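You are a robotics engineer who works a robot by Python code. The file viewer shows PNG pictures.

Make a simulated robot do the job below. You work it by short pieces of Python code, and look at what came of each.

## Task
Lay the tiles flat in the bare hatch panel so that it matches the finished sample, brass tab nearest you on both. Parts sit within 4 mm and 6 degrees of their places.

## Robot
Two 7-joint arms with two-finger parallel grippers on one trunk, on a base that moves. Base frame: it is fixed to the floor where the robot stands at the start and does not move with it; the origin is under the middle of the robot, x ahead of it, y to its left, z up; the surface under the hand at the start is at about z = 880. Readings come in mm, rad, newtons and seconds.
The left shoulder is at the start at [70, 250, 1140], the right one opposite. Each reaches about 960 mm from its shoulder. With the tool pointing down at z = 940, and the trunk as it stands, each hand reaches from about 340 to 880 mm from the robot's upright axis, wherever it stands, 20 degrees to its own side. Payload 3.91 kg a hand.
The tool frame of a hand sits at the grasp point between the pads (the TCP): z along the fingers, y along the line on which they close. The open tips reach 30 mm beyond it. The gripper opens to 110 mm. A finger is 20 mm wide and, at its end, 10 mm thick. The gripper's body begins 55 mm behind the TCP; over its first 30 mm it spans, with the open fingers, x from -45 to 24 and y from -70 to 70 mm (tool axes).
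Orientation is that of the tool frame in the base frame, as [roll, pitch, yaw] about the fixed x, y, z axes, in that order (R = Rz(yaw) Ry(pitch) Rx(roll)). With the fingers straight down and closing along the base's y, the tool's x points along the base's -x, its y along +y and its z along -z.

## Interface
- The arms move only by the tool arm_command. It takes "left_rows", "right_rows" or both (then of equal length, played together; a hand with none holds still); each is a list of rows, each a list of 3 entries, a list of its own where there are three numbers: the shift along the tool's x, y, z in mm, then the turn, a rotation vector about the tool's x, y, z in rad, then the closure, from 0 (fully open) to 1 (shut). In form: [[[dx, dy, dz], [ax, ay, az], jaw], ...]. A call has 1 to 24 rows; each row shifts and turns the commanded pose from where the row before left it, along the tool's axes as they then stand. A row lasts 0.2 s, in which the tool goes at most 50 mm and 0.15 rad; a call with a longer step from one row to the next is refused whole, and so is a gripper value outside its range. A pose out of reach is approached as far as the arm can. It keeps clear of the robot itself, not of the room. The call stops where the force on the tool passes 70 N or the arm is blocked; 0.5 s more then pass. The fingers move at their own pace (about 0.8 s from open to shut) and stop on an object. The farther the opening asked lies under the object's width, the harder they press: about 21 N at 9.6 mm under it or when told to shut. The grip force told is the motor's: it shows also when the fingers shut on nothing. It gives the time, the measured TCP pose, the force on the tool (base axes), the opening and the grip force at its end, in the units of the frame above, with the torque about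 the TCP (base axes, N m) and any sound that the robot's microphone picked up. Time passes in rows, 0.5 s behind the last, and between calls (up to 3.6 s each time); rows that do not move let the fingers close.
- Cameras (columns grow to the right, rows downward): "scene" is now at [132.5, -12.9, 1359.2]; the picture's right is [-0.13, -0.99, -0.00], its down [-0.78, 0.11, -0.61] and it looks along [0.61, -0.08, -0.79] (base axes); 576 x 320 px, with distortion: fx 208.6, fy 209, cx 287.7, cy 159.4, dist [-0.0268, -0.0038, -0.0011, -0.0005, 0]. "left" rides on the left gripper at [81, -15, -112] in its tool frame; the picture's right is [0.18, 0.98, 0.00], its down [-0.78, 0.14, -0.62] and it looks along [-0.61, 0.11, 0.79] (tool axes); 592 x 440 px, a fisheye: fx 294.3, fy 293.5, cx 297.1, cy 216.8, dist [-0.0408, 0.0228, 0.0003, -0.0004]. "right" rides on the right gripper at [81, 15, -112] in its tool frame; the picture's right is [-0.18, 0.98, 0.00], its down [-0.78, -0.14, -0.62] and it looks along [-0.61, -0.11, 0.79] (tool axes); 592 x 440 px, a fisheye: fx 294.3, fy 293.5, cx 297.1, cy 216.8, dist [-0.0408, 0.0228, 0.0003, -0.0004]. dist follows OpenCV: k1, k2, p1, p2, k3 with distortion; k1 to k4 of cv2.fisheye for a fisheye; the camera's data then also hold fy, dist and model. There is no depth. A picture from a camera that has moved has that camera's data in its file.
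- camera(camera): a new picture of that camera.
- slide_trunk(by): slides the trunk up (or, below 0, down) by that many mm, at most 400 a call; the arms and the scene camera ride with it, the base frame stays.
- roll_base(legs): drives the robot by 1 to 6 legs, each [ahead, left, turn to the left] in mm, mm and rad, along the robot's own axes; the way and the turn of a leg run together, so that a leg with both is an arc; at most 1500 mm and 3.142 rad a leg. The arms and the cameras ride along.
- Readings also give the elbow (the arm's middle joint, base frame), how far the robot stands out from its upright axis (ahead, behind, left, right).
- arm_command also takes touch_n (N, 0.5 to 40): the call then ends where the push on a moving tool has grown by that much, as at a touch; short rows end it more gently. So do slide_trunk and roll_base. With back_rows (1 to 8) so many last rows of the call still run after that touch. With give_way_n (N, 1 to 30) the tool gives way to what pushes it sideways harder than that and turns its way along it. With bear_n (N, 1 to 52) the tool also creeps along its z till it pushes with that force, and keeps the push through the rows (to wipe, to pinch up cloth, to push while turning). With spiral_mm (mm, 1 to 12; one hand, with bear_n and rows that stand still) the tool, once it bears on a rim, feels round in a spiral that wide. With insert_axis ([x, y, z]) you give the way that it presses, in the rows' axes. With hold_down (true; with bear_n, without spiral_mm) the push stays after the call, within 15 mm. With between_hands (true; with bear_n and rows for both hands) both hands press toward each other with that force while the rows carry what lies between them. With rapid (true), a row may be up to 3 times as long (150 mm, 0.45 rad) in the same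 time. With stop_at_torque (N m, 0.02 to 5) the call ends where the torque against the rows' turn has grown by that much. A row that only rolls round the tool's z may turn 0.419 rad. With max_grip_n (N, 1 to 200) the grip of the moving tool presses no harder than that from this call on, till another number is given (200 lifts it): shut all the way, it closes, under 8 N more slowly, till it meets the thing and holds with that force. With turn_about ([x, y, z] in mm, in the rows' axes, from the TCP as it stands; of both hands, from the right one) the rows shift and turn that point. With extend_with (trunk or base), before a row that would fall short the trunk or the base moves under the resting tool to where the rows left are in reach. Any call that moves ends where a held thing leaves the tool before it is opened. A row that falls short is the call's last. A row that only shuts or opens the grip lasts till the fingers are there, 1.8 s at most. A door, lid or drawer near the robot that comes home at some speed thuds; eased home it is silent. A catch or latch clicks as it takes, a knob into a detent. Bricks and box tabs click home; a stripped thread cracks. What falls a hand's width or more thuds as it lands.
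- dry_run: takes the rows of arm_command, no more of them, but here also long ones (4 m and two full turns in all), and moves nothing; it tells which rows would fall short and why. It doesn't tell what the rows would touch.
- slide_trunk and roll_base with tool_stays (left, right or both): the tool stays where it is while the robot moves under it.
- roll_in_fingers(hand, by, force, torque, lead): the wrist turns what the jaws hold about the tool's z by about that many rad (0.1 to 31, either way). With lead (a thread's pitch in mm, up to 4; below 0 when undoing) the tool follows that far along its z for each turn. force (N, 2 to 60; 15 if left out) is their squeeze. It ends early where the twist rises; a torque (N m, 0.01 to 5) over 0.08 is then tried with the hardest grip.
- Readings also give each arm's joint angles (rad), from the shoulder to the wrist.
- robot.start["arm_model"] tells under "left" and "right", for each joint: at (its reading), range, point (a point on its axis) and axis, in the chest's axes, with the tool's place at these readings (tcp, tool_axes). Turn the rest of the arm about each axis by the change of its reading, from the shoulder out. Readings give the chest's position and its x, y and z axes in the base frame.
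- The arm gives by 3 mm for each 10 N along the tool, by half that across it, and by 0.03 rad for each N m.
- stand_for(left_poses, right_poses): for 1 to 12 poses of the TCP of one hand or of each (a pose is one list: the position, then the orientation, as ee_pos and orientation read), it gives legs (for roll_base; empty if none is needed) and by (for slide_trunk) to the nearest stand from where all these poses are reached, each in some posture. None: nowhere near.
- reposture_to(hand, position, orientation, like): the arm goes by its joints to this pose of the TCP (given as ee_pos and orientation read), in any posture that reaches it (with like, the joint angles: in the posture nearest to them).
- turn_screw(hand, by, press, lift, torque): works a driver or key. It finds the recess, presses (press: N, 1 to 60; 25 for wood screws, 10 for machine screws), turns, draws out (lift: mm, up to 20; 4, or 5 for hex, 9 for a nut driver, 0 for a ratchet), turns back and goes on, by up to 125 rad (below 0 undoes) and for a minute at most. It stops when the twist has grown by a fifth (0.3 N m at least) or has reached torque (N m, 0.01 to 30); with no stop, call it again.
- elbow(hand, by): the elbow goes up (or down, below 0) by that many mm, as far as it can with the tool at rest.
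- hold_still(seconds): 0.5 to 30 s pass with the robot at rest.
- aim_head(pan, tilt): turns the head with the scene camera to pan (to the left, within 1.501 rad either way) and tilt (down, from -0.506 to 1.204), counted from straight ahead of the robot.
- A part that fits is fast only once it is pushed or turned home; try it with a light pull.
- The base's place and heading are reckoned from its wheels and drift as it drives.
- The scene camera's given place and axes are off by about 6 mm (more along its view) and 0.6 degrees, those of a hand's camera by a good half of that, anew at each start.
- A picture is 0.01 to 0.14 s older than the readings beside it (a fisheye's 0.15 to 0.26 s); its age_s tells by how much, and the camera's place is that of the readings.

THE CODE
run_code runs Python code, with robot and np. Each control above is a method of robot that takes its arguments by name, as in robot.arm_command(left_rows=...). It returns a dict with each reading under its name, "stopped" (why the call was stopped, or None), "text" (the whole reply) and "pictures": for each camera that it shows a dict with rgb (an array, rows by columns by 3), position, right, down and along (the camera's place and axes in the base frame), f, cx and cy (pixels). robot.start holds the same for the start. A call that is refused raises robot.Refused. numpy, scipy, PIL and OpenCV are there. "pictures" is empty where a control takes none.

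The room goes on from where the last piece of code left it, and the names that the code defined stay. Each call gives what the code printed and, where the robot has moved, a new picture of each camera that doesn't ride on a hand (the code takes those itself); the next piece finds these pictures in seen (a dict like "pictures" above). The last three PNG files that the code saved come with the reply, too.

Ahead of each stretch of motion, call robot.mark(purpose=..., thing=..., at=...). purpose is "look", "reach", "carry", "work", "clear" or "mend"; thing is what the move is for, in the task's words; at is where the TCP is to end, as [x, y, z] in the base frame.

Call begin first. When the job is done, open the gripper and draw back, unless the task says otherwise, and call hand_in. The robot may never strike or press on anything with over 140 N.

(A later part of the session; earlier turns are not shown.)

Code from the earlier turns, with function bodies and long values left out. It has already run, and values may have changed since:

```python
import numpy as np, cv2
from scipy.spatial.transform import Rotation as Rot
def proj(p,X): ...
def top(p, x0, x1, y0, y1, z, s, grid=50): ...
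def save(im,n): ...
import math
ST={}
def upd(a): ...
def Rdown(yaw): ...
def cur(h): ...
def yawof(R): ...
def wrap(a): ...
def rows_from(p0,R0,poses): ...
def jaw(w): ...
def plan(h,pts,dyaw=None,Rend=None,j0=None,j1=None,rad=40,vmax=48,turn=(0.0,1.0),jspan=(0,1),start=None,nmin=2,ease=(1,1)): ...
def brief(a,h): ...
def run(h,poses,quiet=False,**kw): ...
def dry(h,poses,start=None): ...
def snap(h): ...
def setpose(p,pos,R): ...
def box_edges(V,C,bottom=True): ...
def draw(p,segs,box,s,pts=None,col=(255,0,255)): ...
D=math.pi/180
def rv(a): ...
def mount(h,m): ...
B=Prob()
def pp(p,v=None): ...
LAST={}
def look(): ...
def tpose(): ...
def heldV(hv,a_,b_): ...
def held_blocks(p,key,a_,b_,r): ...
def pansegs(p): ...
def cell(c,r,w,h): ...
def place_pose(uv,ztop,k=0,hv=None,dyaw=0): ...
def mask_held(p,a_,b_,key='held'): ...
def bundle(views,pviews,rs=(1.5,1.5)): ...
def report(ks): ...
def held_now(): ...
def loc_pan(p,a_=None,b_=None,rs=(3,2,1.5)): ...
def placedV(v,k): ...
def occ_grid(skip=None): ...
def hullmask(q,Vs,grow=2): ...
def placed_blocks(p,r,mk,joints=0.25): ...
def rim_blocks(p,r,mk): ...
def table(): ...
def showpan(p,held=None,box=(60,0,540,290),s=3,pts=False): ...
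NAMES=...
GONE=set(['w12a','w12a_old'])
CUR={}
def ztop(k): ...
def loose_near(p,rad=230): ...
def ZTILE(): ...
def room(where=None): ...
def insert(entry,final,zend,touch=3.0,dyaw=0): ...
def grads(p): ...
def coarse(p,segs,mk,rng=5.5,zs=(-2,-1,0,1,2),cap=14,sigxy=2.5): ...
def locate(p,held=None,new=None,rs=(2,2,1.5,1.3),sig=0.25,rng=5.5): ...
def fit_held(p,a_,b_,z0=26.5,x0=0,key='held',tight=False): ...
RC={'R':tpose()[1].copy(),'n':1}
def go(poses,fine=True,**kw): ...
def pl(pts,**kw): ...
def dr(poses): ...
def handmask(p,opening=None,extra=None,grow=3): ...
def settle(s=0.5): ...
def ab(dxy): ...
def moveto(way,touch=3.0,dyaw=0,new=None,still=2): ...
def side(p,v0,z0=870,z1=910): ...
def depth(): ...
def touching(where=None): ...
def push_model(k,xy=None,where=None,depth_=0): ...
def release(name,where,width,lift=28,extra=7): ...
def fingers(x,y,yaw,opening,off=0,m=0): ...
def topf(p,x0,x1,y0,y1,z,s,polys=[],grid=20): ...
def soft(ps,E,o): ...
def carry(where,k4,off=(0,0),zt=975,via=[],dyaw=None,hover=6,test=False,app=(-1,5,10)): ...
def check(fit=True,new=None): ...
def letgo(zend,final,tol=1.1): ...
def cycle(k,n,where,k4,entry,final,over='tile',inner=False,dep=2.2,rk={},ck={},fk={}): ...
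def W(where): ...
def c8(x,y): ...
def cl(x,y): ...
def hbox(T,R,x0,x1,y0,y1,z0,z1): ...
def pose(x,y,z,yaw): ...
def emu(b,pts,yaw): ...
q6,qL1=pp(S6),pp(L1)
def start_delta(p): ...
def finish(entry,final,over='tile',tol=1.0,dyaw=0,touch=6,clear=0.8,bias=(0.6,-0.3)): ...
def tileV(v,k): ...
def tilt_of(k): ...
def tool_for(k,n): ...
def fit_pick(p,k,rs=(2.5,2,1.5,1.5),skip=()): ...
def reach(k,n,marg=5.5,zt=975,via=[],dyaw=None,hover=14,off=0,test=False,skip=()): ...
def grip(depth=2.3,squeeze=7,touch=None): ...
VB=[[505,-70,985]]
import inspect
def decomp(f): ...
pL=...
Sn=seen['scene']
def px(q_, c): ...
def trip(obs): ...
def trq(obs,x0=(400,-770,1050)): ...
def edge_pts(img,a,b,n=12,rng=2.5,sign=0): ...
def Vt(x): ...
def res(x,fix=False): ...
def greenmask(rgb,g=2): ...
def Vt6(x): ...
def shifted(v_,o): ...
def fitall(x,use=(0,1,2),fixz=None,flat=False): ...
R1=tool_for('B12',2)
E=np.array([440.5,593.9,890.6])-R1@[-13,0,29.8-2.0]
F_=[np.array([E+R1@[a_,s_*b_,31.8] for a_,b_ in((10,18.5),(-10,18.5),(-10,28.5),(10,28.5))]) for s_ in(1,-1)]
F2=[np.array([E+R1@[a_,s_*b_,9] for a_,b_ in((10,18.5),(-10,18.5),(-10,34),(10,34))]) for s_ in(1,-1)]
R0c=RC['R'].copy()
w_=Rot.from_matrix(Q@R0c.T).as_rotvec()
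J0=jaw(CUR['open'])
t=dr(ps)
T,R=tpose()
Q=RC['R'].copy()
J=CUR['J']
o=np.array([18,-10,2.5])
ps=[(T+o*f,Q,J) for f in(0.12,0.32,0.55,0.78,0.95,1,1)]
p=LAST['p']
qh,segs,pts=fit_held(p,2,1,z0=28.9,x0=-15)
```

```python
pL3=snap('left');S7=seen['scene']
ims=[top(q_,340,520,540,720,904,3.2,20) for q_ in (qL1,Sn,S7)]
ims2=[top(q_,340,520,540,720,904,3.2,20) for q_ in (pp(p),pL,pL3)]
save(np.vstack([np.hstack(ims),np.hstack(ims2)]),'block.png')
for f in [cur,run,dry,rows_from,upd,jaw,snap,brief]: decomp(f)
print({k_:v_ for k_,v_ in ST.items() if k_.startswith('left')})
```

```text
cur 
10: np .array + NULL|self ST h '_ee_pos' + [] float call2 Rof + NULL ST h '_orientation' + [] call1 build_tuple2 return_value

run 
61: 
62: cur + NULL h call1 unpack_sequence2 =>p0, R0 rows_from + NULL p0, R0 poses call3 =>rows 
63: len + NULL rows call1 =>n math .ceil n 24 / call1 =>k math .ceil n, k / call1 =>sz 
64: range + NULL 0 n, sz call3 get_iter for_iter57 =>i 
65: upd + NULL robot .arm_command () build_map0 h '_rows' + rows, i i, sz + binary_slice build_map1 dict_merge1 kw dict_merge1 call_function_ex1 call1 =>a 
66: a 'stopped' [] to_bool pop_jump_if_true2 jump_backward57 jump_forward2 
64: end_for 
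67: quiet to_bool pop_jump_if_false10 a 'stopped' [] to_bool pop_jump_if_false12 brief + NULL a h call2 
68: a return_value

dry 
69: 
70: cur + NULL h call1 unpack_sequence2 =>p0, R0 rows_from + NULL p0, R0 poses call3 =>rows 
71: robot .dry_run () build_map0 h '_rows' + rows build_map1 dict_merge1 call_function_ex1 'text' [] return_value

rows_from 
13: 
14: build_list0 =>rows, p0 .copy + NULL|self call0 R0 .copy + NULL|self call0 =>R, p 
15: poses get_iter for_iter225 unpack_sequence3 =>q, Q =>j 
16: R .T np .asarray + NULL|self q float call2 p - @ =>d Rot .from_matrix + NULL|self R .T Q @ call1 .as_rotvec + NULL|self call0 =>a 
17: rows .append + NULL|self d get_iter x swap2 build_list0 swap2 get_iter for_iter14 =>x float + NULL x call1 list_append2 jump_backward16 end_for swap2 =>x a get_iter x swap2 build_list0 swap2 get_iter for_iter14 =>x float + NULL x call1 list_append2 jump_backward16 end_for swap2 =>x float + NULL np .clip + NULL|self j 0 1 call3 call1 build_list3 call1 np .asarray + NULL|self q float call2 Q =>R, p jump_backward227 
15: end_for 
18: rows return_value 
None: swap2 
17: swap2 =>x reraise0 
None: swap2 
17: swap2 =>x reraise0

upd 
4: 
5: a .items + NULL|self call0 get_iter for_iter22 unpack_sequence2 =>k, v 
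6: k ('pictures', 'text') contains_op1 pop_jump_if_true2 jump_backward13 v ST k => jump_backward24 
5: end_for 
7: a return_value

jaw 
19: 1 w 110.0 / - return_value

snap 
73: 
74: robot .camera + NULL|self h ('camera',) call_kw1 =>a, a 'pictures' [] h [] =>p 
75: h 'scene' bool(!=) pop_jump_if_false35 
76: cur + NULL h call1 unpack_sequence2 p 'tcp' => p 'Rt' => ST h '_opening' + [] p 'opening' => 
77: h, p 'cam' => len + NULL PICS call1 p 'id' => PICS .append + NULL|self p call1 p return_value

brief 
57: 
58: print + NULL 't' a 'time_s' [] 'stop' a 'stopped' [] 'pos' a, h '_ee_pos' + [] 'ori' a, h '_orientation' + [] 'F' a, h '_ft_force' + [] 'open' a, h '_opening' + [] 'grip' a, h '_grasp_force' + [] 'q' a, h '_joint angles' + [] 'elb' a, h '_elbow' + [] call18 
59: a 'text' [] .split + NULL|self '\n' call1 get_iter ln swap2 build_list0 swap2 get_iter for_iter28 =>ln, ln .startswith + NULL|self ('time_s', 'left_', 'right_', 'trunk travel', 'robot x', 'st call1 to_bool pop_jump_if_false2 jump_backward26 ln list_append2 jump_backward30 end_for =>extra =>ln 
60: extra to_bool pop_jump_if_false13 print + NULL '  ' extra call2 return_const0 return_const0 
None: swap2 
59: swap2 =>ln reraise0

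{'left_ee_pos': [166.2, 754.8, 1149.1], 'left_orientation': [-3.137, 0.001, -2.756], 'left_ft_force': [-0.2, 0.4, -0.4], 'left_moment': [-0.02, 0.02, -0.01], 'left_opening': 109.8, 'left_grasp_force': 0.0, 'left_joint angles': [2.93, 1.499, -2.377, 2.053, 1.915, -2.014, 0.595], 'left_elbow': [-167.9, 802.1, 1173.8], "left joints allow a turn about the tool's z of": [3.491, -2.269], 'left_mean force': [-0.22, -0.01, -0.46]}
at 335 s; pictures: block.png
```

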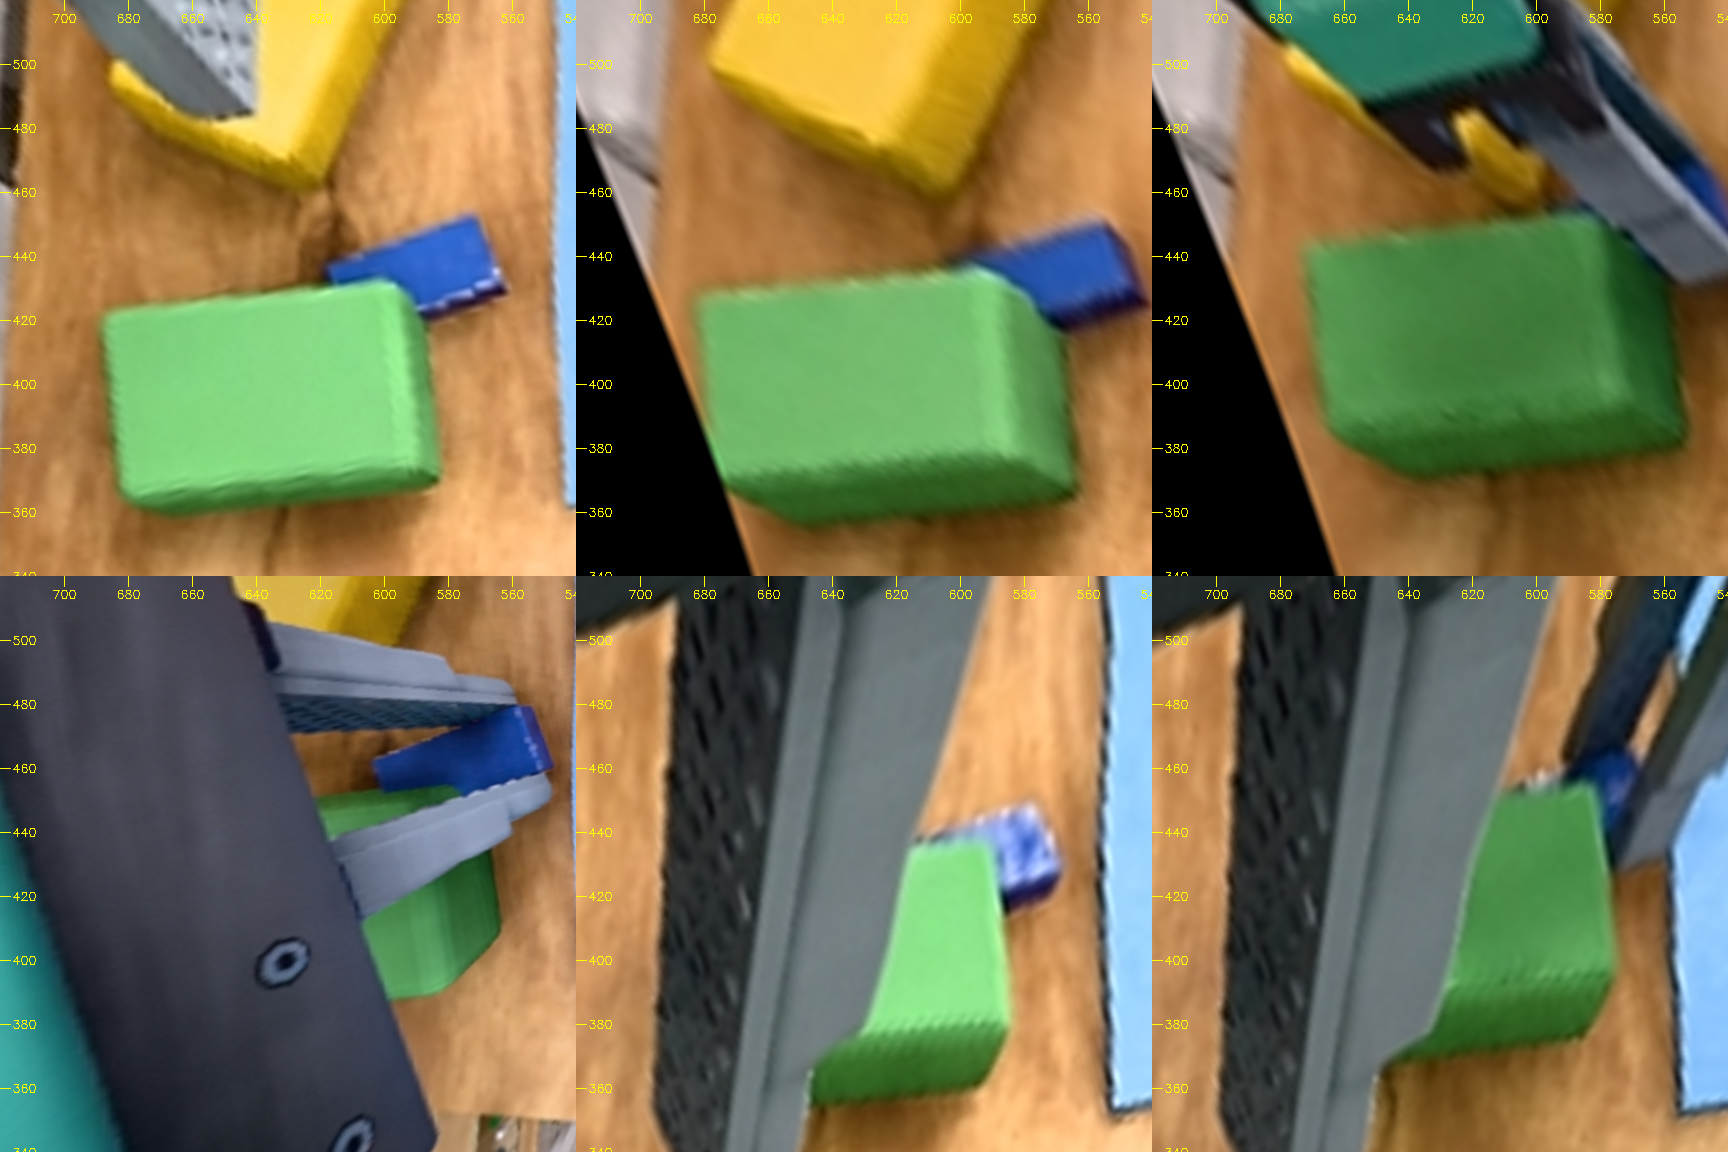

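```python
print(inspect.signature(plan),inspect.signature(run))
ax=np.array([-0.12,0.993,0]);ax/=np.linalg.norm(ax);lat=np.array([ax[1],-ax[0],0])
Rv_=Rdown(math.atan2(-ax[1],-ax[0]));RL=rv(-lat*25*D)@Rv_
print(np.round(RL,3))
Cb=np.array([420,624,0.]);tips=Cb+ax*24+[0,0,889.5];EL=tips-RL[:,2]*30;HL=EL-RL[:,2]*36;print(np.round(EL),np.round(HL))
pl0,Rl0=cur('left')
psL=plan('left',[[380,735,1050],HL-RL[:,2]*25,HL],Rend=RL,dyaw=wrap(yawof(Rv_)-yawof(Rl0)),j0=0,j1=jaw(78),rad=50,turn=(0,0.9),vmax=45)
psL+=[psL[-1]]*2
print(len(psL),dry('left',psL+[(EL,RL,jaw(78))]))
Tr,Rr=tpose()
def bodypts(T,R):
    g=np.array([[x_,y_,z_] for x_ in np.linspace(-45,24,8) for y_ in np.linspace(-70,70,15) for z_ in (-55,-70,-85,-110,-140)]);return g@R.T+T
from scipy.spatial.distance import cdist
print('body gap',[round(cdist(bodypts(Tr,Rr),bodypts(t_,r_)).min()) for t_,r_,_ in psL[-8:]+[(EL,RL,0)]])
```

```text
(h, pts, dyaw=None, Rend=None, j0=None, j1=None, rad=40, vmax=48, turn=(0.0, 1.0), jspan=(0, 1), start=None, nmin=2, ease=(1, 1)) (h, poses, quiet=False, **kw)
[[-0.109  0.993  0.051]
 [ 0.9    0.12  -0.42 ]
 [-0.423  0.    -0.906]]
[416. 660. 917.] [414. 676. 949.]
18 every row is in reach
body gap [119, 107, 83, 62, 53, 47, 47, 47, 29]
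at 335 s; pictures: scene
```

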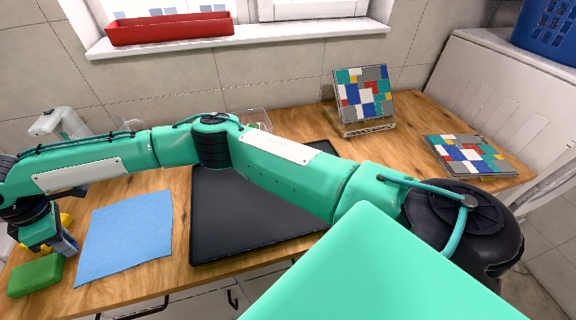

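```python
robot.mark(purpose='mend',thing='green sponge stuck on the blue tile',at=[float(v) for v in EL])
a=run('left',psL)
pL4=snap('left');p=look();start_delta(p)
print('right',ST['right_ee_pos'],ST['right_opening'],ST['right_ft_force'])
Tl,Rl=cur('left')
F_=[np.array([EL+RL@[a_,s_*b_,30] for a_,b_ in((10,39),(-10,39),(-10,49),(10,49))]) for s_ in(1,-1)]
ims=[]
for z_ in(904,884):
    im=top(pL4,340,520,540,720,z_,3.2,20)
    for P_ in F_: cv2.polylines(im,[np.round(np.c_[(720-P_[:,1])*3.2,(520-P_[:,0])*3.2]).astype(np.int32)],True,(255,0,255),1,cv2.LINE_AA)
    ims.append(im)
save(np.hstack(ims),'plan.png')
save(cv2.resize(pL4['rgb'],None,fx=2,fy=2,interpolation=cv2.INTER_CUBIC),'left_now.png')
save(cv2.resize(p['rgb'],None,fx=2,fy=2,interpolation=cv2.INTER_CUBIC),'right_now.png')
```

```text
t 339.0 stop None pos [414.3, 675.4, 950.1] ori [-3.138, 0.433, 1.69] F [0.5, -0.1, -0.3] open 78.2 grip 0.1 q [1.915, 0.998, -2.086, 1.669, 2.171, -1.216, -1.365] elb [43.6, 808.3, 1207.0]
   ["left joints allow a turn about the tool's z of: [1.745, -4.538]"]
right [464.0, 568.2, 918.3] 24.6 [-0.6, -0.1, -1.2]
at 339 s; pictures: scene, plan.png, left_now.png, right_now.png
```

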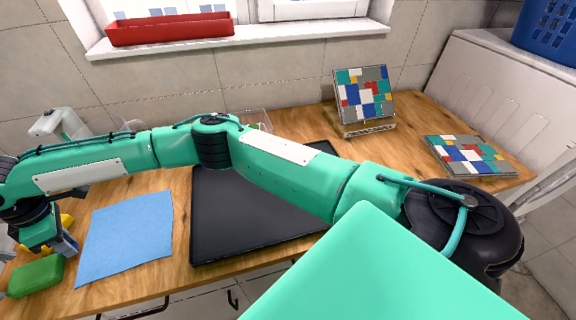

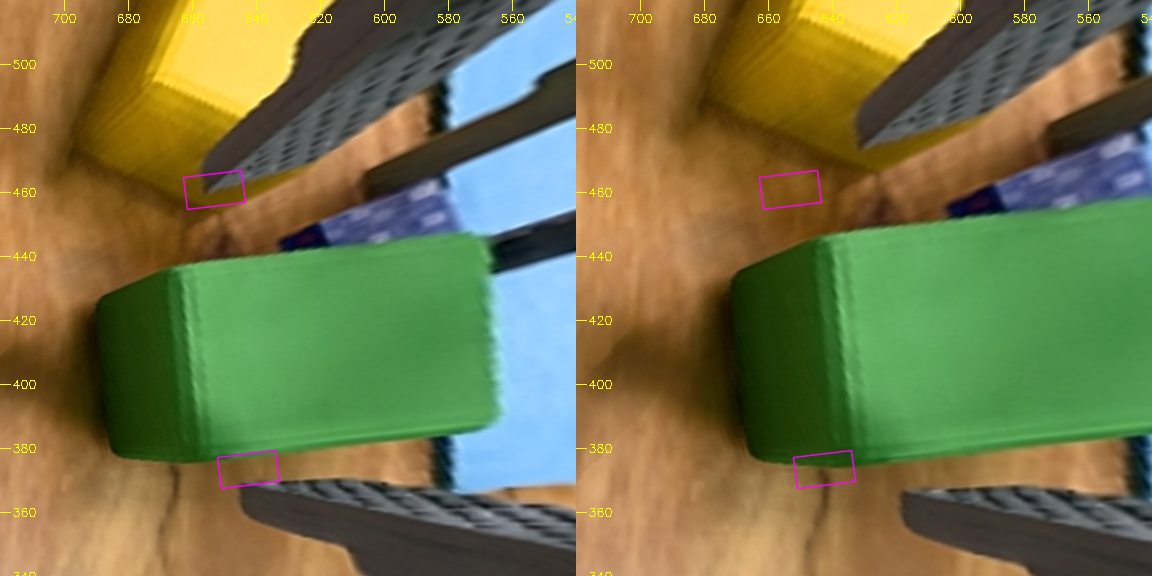

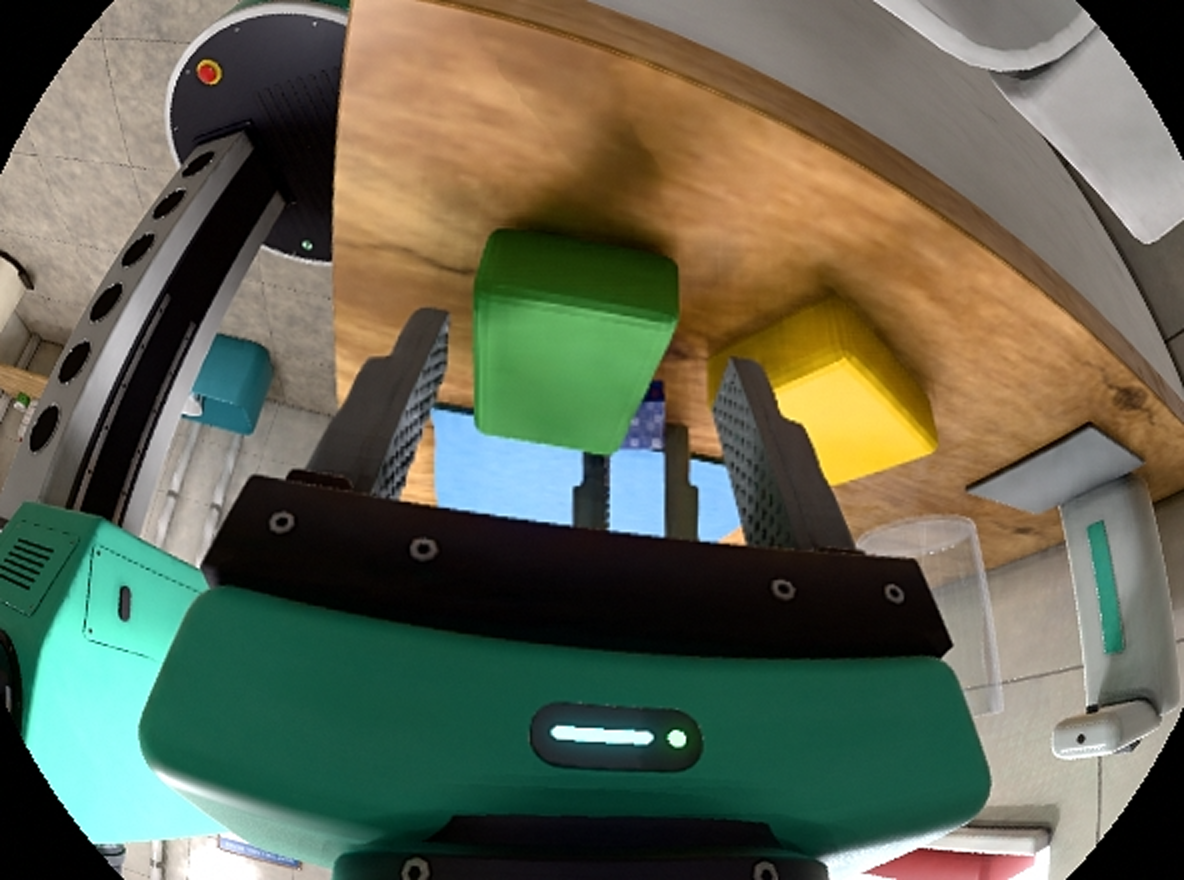

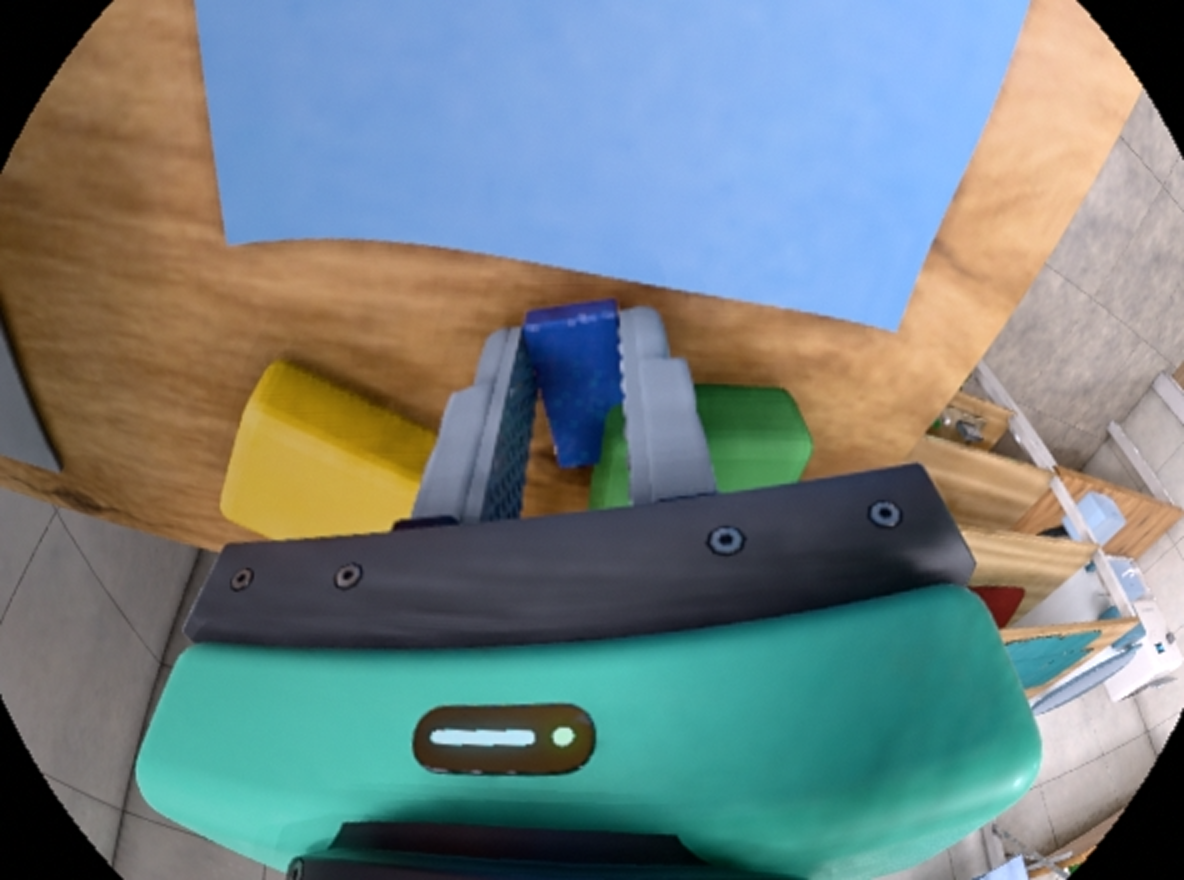

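```python
EL=EL+np.array([-7.5,-1.5,0]);Tl,Rl=cur('left');d=EL-Tl;zax=RL[:,2];dz_=zax*(d@zax);dl=d-dz_
J0=jaw(78);JL=jaw(51)
psL=[(Tl+dl*g+dz_*f,RL,J0) for f,g in((0.15,0.6),(0.45,1),(0.78,1),(0.95,1),(1,1),(1,1))]+[(EL,RL,JL)]
robot.mark(purpose='mend',thing='green sponge stuck on the blue tile',at=[float(v) for v in EL])
a=run('left',psL)
pL5=snap('left');p=look();start_delta(p)
print('right',ST['right_ee_pos'],ST['right_opening'],ST['right_ft_force'],ST['right_moment'])
save(np.vstack([cv2.resize(pL5['rgb'][:300],None,fx=2,fy=2,interpolation=cv2.INTER_CUBIC),cv2.resize(p['rgb'][:300],None,fx=2,fy=2,interpolation=cv2.INTER_CUBIC)]),'both.png')
```

```text
t 340.8 stop None pos [405.2, 658.8, 917.0] ori [-3.139, 0.439, 1.694] F [-0.3, 0.3, 0.6] open 53.0 grip 3.6 q [1.857, 1.007, -2.089, 1.721, 2.129, -1.138, -1.337] elb [46.0, 813.1, 1194.3]
   ["left joints allow a turn about the tool's z of: [1.745, -4.538]"]
right [463.9, 568.2, 918.4] 24.6 [0.1, -0.1, -0.1] [0.0, -0.03, 0.02]
at 341 s; pictures: scene, both.png
```

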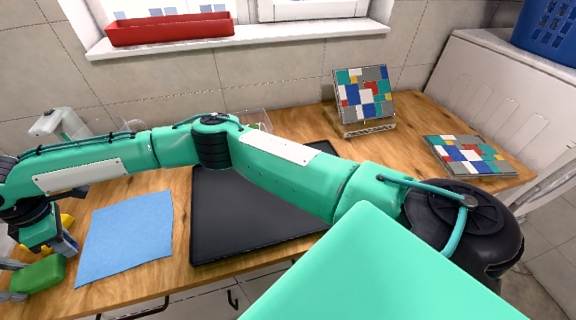

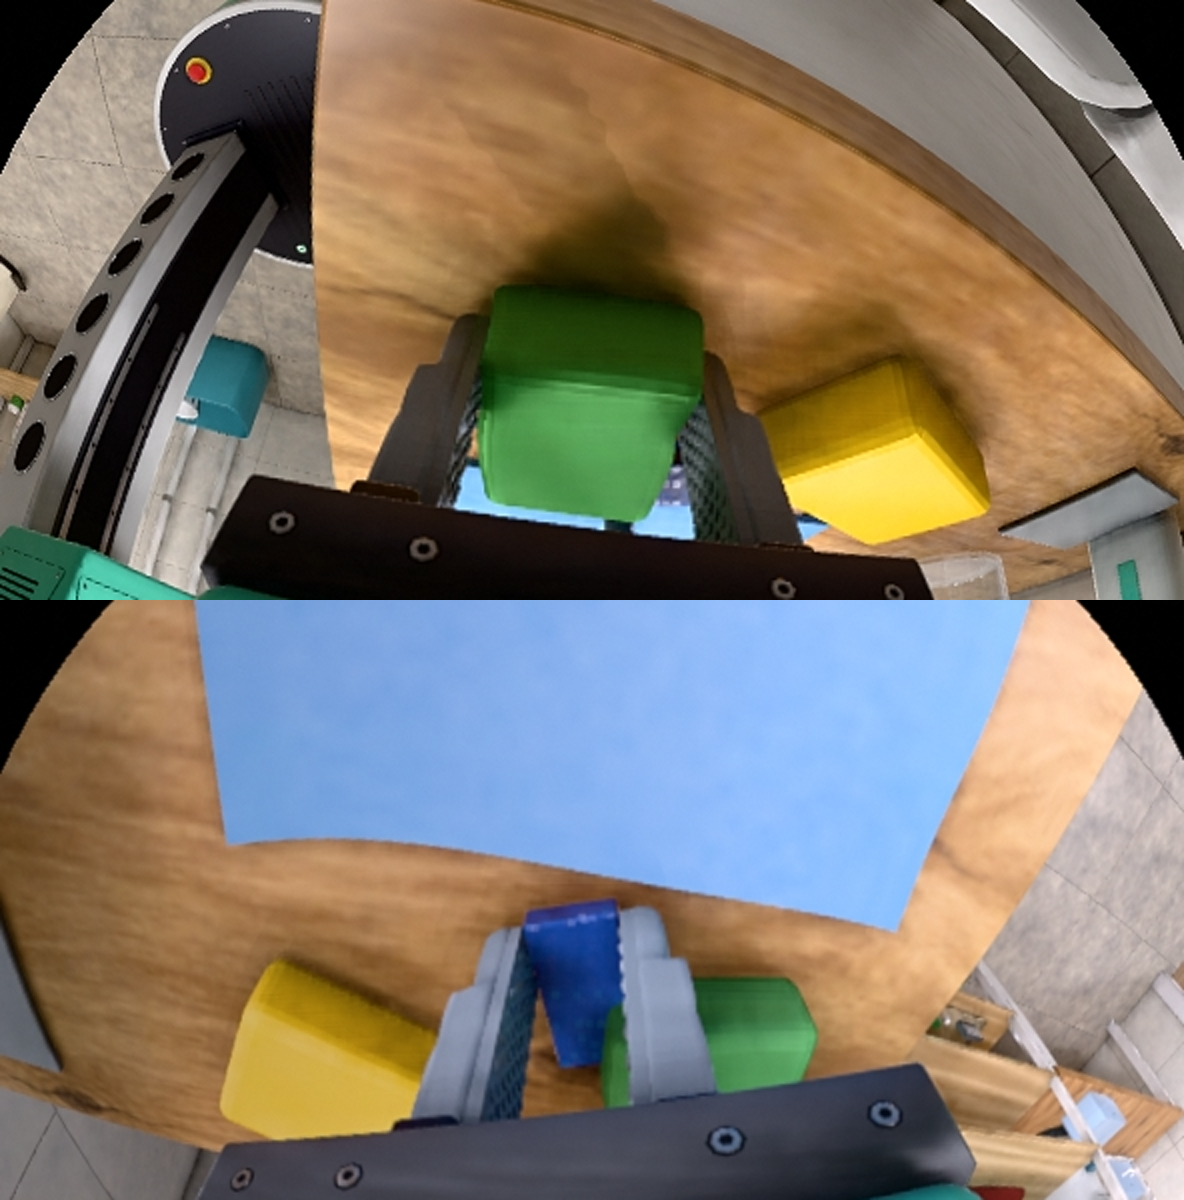

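```python
Tl,Rl=cur('left');T,R=tpose();Q=RC['R'].copy();J=CUR['J']
oL=np.array([-16,12,0.]);oR=np.array([11,-11,4.])
fr=(0.1,0.27,0.46,0.65,0.83,0.96,1,1)
rl=rows_from(Tl,Rl,[(Tl+oL*f,Rl,JL) for f in fr]);rr=rows_from(T,Q,[(T+oR*f,Q,J) for f in fr])
robot.mark(purpose='mend',thing='blue tile, 1 by 2 cells, out of the green sponge',at=[float(v) for v in T+oR])
a=upd(robot.arm_command(left_rows=rl,right_rows=rr,touch_n=10));brief(a,'left');brief(a,'right');print(a['right_moment'])
pL6=snap('left');p=look();start_delta(p)
save(np.vstack([cv2.resize(pL6['rgb'][:300],None,fx=2,fy=2,interpolation=cv2.INTER_CUBIC),cv2.resize(p['rgb'][:300],None,fx=2,fy=2,interpolation=cv2.INTER_CUBIC)]),'both.png')
```

```text
t 342.7 stop None pos [390.8, 671.2, 916.1] ori [-3.139, 0.439, 1.694] F [-0.3, 0.2, 0.1] open 52.9 grip 3.1 q [1.866, 1.049, -2.103, 1.737, 2.122, -1.148, -1.361] elb [28.5, 813.9, 1195.2]
   ["left joints allow a turn about the tool's z of: [1.745, -4.538]", "right joints allow a turn about the tool's z of: [3.316, -2.618]"]
t 342.7 stop None pos [475.2, 557.4, 921.5] ori [3.109, 0.116, -1.176] F [0.7, 0.3, -0.4] open 24.6 grip 14.2 q [1.421, -0.11, -1.429, 1.159, 1.436, -1.553, -0.33] elb [491.7, 167.7, 1085.9]
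   ["left joints allow a turn about the tool's z of: [1.745, -4.538]", "right joints allow a turn about the tool's z of: [3.316, -2.618]"]
[-0.02, 0.03, 0.03]
at 343 s; pictures: scene, both.png
```

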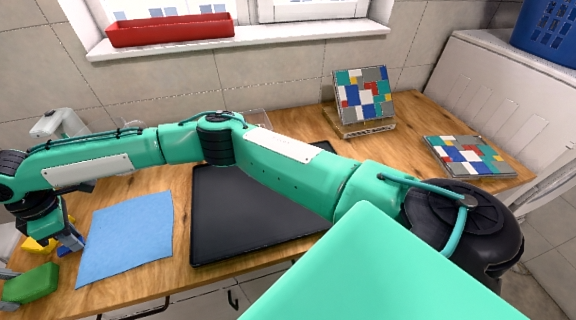

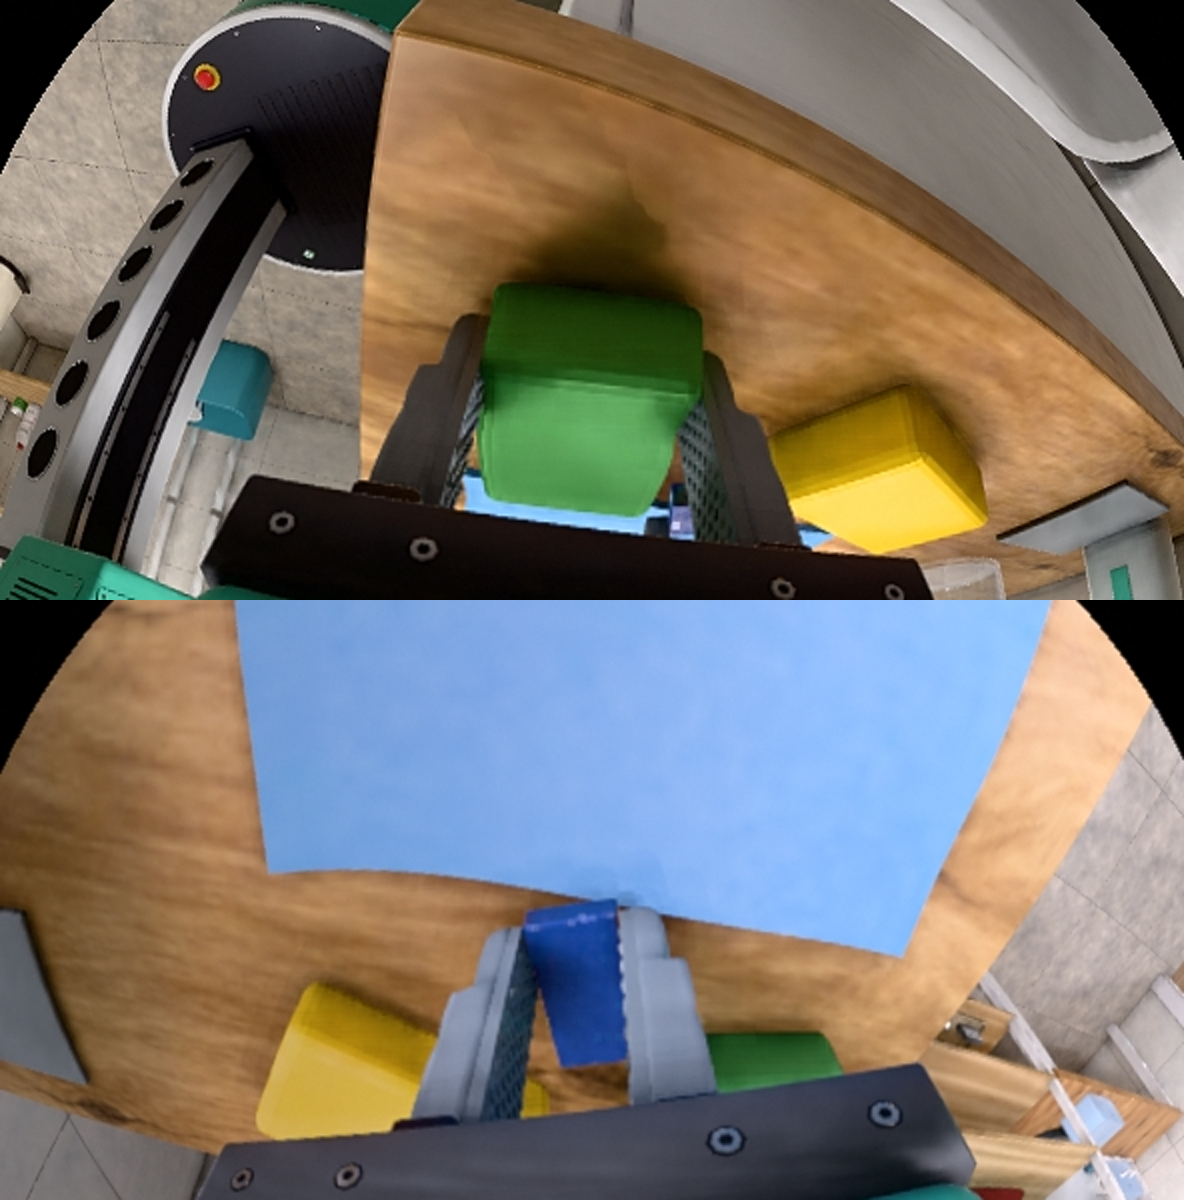

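```python
decomp(held_blocks)
for sp in (0.008,0.03,0.1):
    B.add('held',[-15,-0.2,29,-0.003,0],[3,0.15,2,0.004,sp])
    for r_ in (4,3,2,1.5,1.3):
        bl,pts=held_blocks(p,'held',2,1,r_);o=B.solve(bl,it=3,fs=max(r_/5,0.3),free=['held'])
    print(sp,o,np.round(B.v['held'],3),np.round(B.sd['held'],3))
qh=setpose(p,*mount('right',B.v['mright']));V=heldV(B.v['held'],2,1);print(np.round(V,1))
im=cv2.resize(np.clip(255*(p['rgb'][135:245,235:345]/255.)**0.7,0,255).astype(np.uint8),None,fx=9,fy=9,interpolation=cv2.INTER_CUBIC)
for i,j,_ in box_edges(V,qh['position']):
    w_=(proj(qh,np.linspace(V[i],V[j],8))-[235,135]+.5)*9-.5;cv2.polylines(im,[np.round(w_*8).astype(np.int32)],False,(0,255,0),1,cv2.LINE_AA,3)
for pt in pts: cv2.circle(im,tuple(np.round((np.array(pt)-[235,135]+.5)*9-.5).astype(int)),3,(255,0,0),-1)
save(im,'held.png')
pS=seen['scene'];save(cv2.resize(pS['rgb'][200:320,0:130],None,fx=7,fy=7,interpolation=cv2.INTER_CUBIC),'sc.png')
```

```text
held_blocks 
13: 
14: feat + NULL p call1 setpose + NULL p build_list1 mount + NULL 'right' B .v 'mright' [] call2 list_extend1 call_intrinsic_16 call_function_ex0 =>q heldV + NULL B .v key [] a_ b_ call3 =>V build_list0 =>obs build_list0 =>pts 
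16: b_ 26 * 1 - 2 / =>o np .zeros + NULL|self (440, 592) np .uint8 call2 =>m 
17: (1, -1) get_iter for_iter177 =>s 
18: np .array + NULL|self (-11, 11) get_iter x y z swap4 build_list0 swap2 get_iter for_iter33 =>x, o o 12 + build_tuple2 get_iter get_iter for_iter19 =>y (30, 0, -30, -56) get_iter get_iter for_iter9 =>z, x s, y * z build_list3 list_append4 jump_backward11 end_for jump_backward21 end_for jump_backward35 end_for swap4 =>z =>y =>x float call2 =>W 
19: cv2 .fillConvexPoly + NULL|self m cv2 .convexHull + NULL|self np .round + NULL|self proj + NULL q, W call2 call1 .astype + NULL|self np .int32 call1 call1 1 call3 jump_backward179 
17: end_for 
20: cv2 .dilate + NULL|self m np .ones + NULL|self (5, 5) np .uint8 call2 call2 0 > =>mk 
21: box_edges + NULL V, q 'position' [] call2 get_iter for_iter147 unpack_sequence3 =>i =>j =>kind 
22: kind 'ver' bool(==) pop_jump_if_false2 jump_backward15 
23: kind 'bot' bool(==) pop_jump_if_false10 i j build_tuple2 (7, 4) bool(!=) pop_jump_if_false2 jump_backward31 
24: i 4 % j 4 % build_tuple2 ((0, 1), (2, 3)) contains_op0 =>side 
25: meas_edge + NULL q, V i [] V j [] r i j build_tuple2 (2, 3) bool(==) pop_jump_if_false2 None jump_forward1 mk 2.5 ('r', 'mask', 'step') call_kw6 unpack_sequence2 =>uv =>g 
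26: len + NULL uv call1 to_bool pop_jump_if_true2 jump_backward94 obs .append + NULL|self i j camrays + NULL p uv call2 kind 'bot' bool(==) pop_jump_if_false2 0.5 jump_forward1 1 build_tuple4 call1 pts list + NULL uv call1 += =>pts jump_backward149 
21: end_for 
27: a_ b_ key obs build_tuple4 <code object fn at 0x7fd467e0d620, file "code23", line 27> make_function set_function_attribute8 =>fn 
30: key 'mright' 'size' build_list3 fn 1.5 build_tuple3 build_list1 pts build_tuple2 return_value 
None: swap2 
18: swap4 =>z =>y =>x reraise0

0.008 (69, 0.24538503054615546) [-15.348  -0.312  29.728  -0.001   0.005] [0.334 0.123 0.56  0.003 0.006]
0.03 (69, 0.21341173547212156) [-15.119  -0.265  29.366  -0.001   0.013] [0.391 0.134 0.645 0.003 0.009]
0.1 (69, 0.2207330629584104) [-15.071  -0.255  29.29   -0.001   0.015] [0.4   0.135 0.658 0.003 0.009]
[[ 10.4  12.2  28.9]
 [-40.5  12.3  29.7]
 [-40.6 -12.7  29.7]
 [ 10.4 -12.8  28.9]
 [ 10.6  12.2  38.1]
 [-40.4  12.3  38.8]
 [-40.4 -12.7  38.8]
 [ 10.5 -12.8  38.1]]
at 343 s; pictures: held.png, sc.png
```

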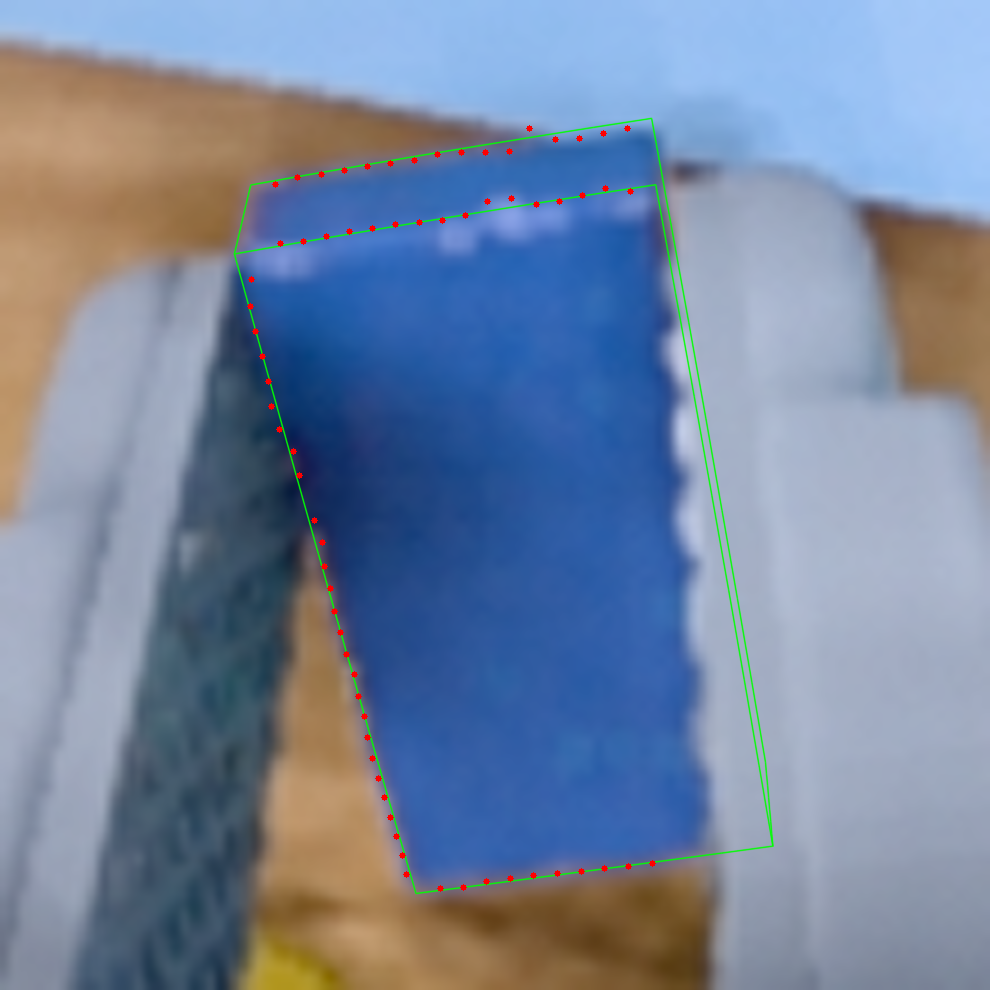

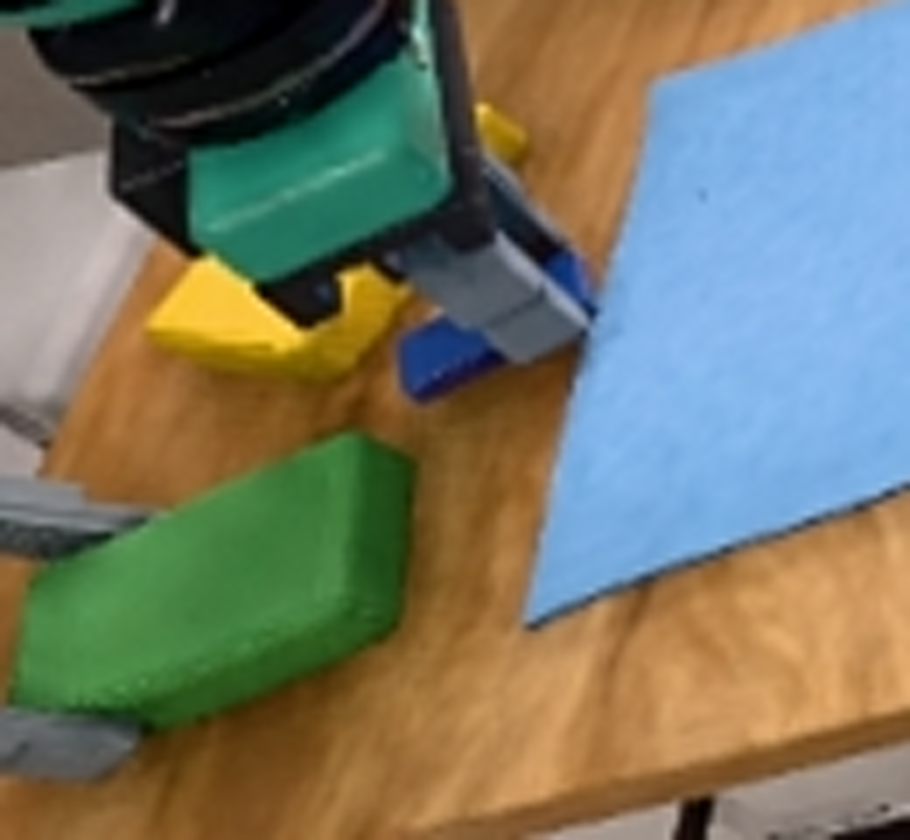

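```python
B.add('held',[-15.15,-0.2,29.4,-0.003,0],[0.3,0.15,0.5,0.004,0.012])
for r_ in (2,1.5,1.3):
    bl,pts=held_blocks(p,'held',2,1,r_);o=B.solve(bl,it=3,fs=0.35,free=['held'])
CUR['h0']=B.v['held'].copy();CUR['inner']=False;print(CUR['h0'],depth())
Tl,Rl=cur('left');zl=Rl[:,2]
psL=[(Tl,Rl,jaw(76))]*2+[(Tl-zl*s_,Rl,j_) for s_,j_ in((8,jaw(76)),(28,jaw(76)),(58,jaw(76)),(92,jaw(95)),(122,0),(140,0),(145,0))]
print(dry('left',psL))
go_one=go
def go_both(poses,fine=False,**kw):
    rows=rows_from(tpose()[0],RC['R'],poses);rl=rows_from(Tl,Rl,psL)
    n=len(rows);k=math.ceil(n/24);sz=math.ceil(n/k)
    for i in range(0,n,sz):
        rr=rows[i:i+sz];ex={'left_rows':rl+[[[0,0,0],[0,0,0],0.0]]*(len(rr)-len(rl))} if i==0 else {}
        a=upd(robot.arm_command(right_rows=rr,**ex))
        if a['stopped']: break
    p=look();start_delta(p);T,R=tpose();q_,Q,_=poses[-1];e=Rot.from_matrix(R@Q.T).as_rotvec()
    if np.linalg.norm(e)>0.03: RC.update(R=R.copy(),n=1)
    else: RC['n']+=1;RC['R']=rv(e*max(1/RC['n'],0.1))@Q
    print('err',np.round(T-q_,1),np.round(e,4));brief(a,'right');brief(a,'left');return a
carry((7,5,1,2),0,off=(0.3,0.3),zt=972,via=VB,hover=6,app=(3,3,10),test=True)
```

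```text
[-15.18209763  -0.28365257  29.46698525  -0.00102291   0.00925725] 2.333014747993243
every row is in reach
33 every row is in reach
at 343 s; pictures: scene
```

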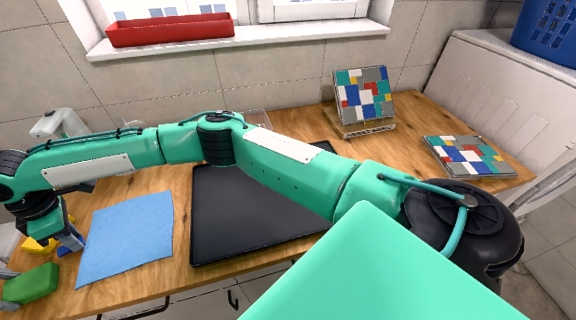

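```python
go=go_both
try: ok=carry((7,5,1,2),0,off=(0.3,0.3),zt=972,via=VB,hover=6,app=(3,3,10))
finally: go=go_one
print(ok);room()
save(cv2.resize(LAST['p']['rgb'],None,fx=2,fy=2,interpolation=cv2.INTER_CUBIC),'right_now.png')
```

```text
err [-2.9 -0.9  0.6] [-0.0006 -0.0035 -0.002 ]
t 351.2 stop None pos [392.3, -680.5, 946.7] ori [-3.141, 0.004, 2.819] F [1.2, -0.5, -1.2] open 24.6 grip 13.6 q [1.37, 2.108, -1.587, 1.065, 1.756, -1.452, -0.347] elb [114.0, -437.6, 1176.3]
   ["right joints allow a turn about the tool's z of: [3.316, -2.618]"]
t 351.2 stop None pos [382.4, 729.2, 1049.0] ori [3.14, 0.435, 1.692] F [-1.0, 0.1, -0.1] open 110.3 grip 0.0 q [2.07, 1.093, -2.046, 1.593, 2.222, -1.466, -1.419] elb [-2.4, 809.3, 1227.8]
   ["right joints allow a turn about the tool's z of: [3.316, -2.618]"]
  held n 57 med 0.26 [-15.16   -0.286  29.56   -0.003   0.005]
  loc score 12.0 next 10.9 n 926 med 0.12 [-0.0008 -0.001   0.0013  0.6276  1.0284 -0.5583] sd [0.2  0.14 0.26] moved {}
  tile off its place: 3.07 -2.08  height 15.40  yaw 0.05 deg  finger tips over the tiles 13.10
True
  room u -2.41..0.63  v -2.47..0.63
at 351 s; pictures: scene, place.png, right_now.png
```

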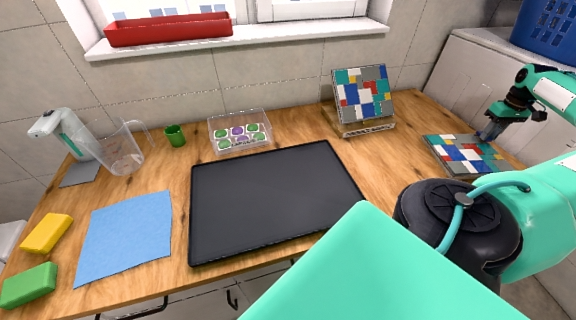

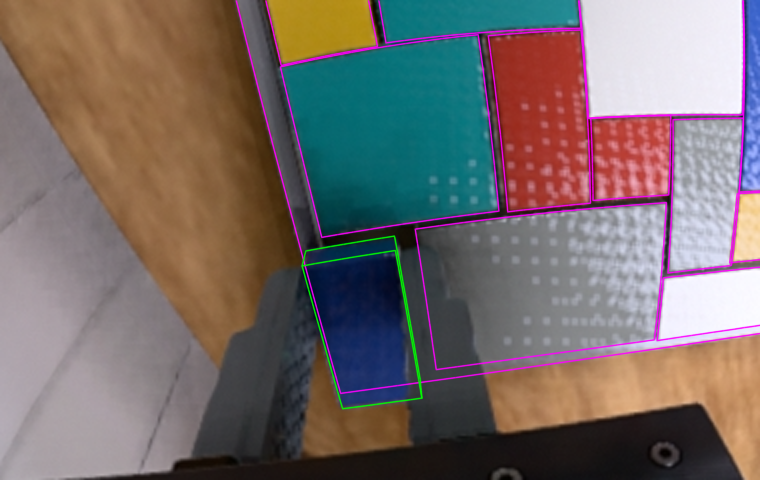

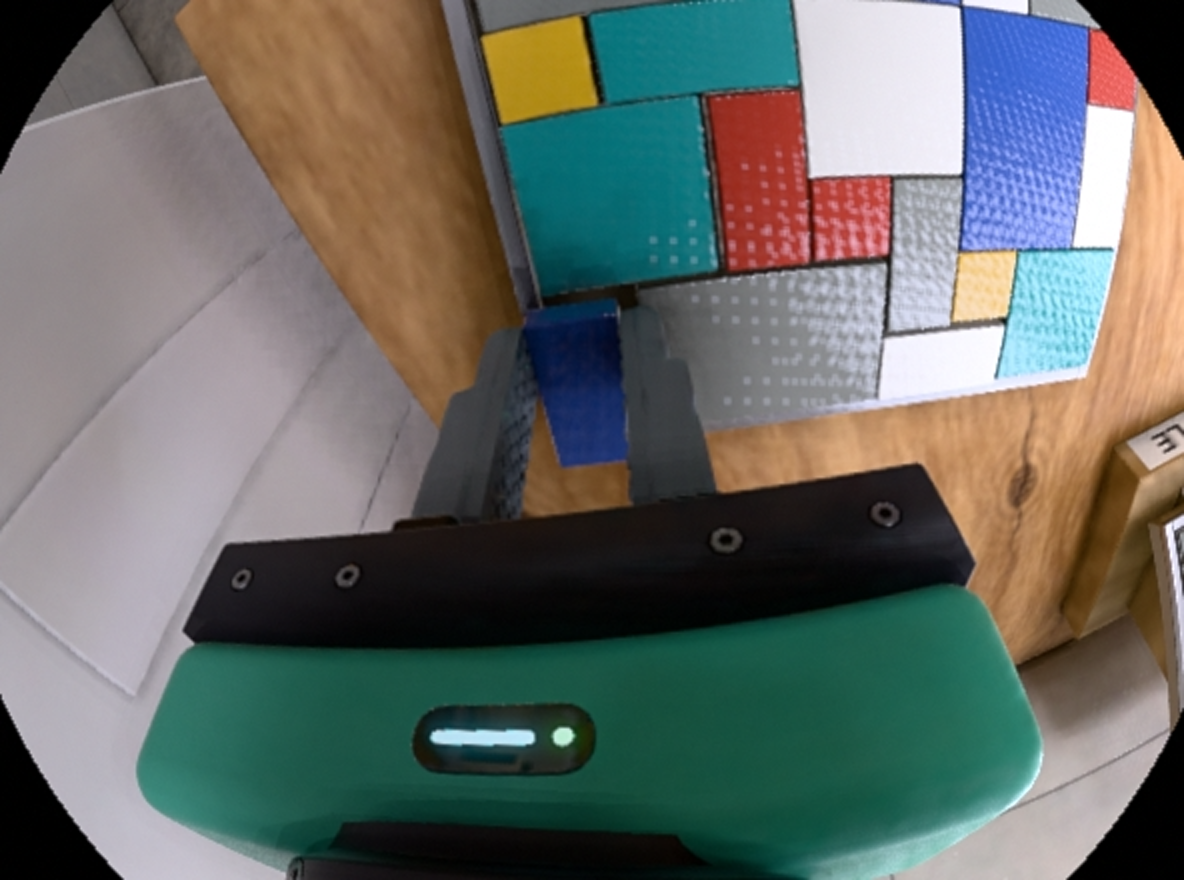

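```python
ok=moveto([((1.6,-0.4),13.8),((0.7,0.3),12.0),((0.5,0.3),9.8),((0.4,0.2),7.7)],touch=4)
print(ok)
```

```text
t 352.6 rows 6 at [ 396.6 -676.5  939.1] err [0.5 1.2 0.3] [ 0 -4 -1] F [-0.2, -0.4, 0.6] open 24.6 grip 13.7 q [ 1.38  2.11 -1.61  1.07  1.76 -1.44 -0.34] elb [ 113. -440. 1172.]
  held n 62 med 0.29 [-15.297  -0.235  29.512  -0.003   0.007]
  loc score 12.1 next 11.2 n 932 med 0.12 [ 0.0004 -0.0001  0.0025 -0.1086  1.853  -0.4439] sd [0.19 0.13 0.24] moved {}
  tile off its place: -1.03 -0.28  height 7.42  yaw 0.09 deg  finger tips over the tiles 5.06
  asked (elbow, shoulder, z) [ 1.18 -2.55] -7.64 got [ 4.25 -0.11] -8.04
True
at 353 s; pictures: scene, place.png
```

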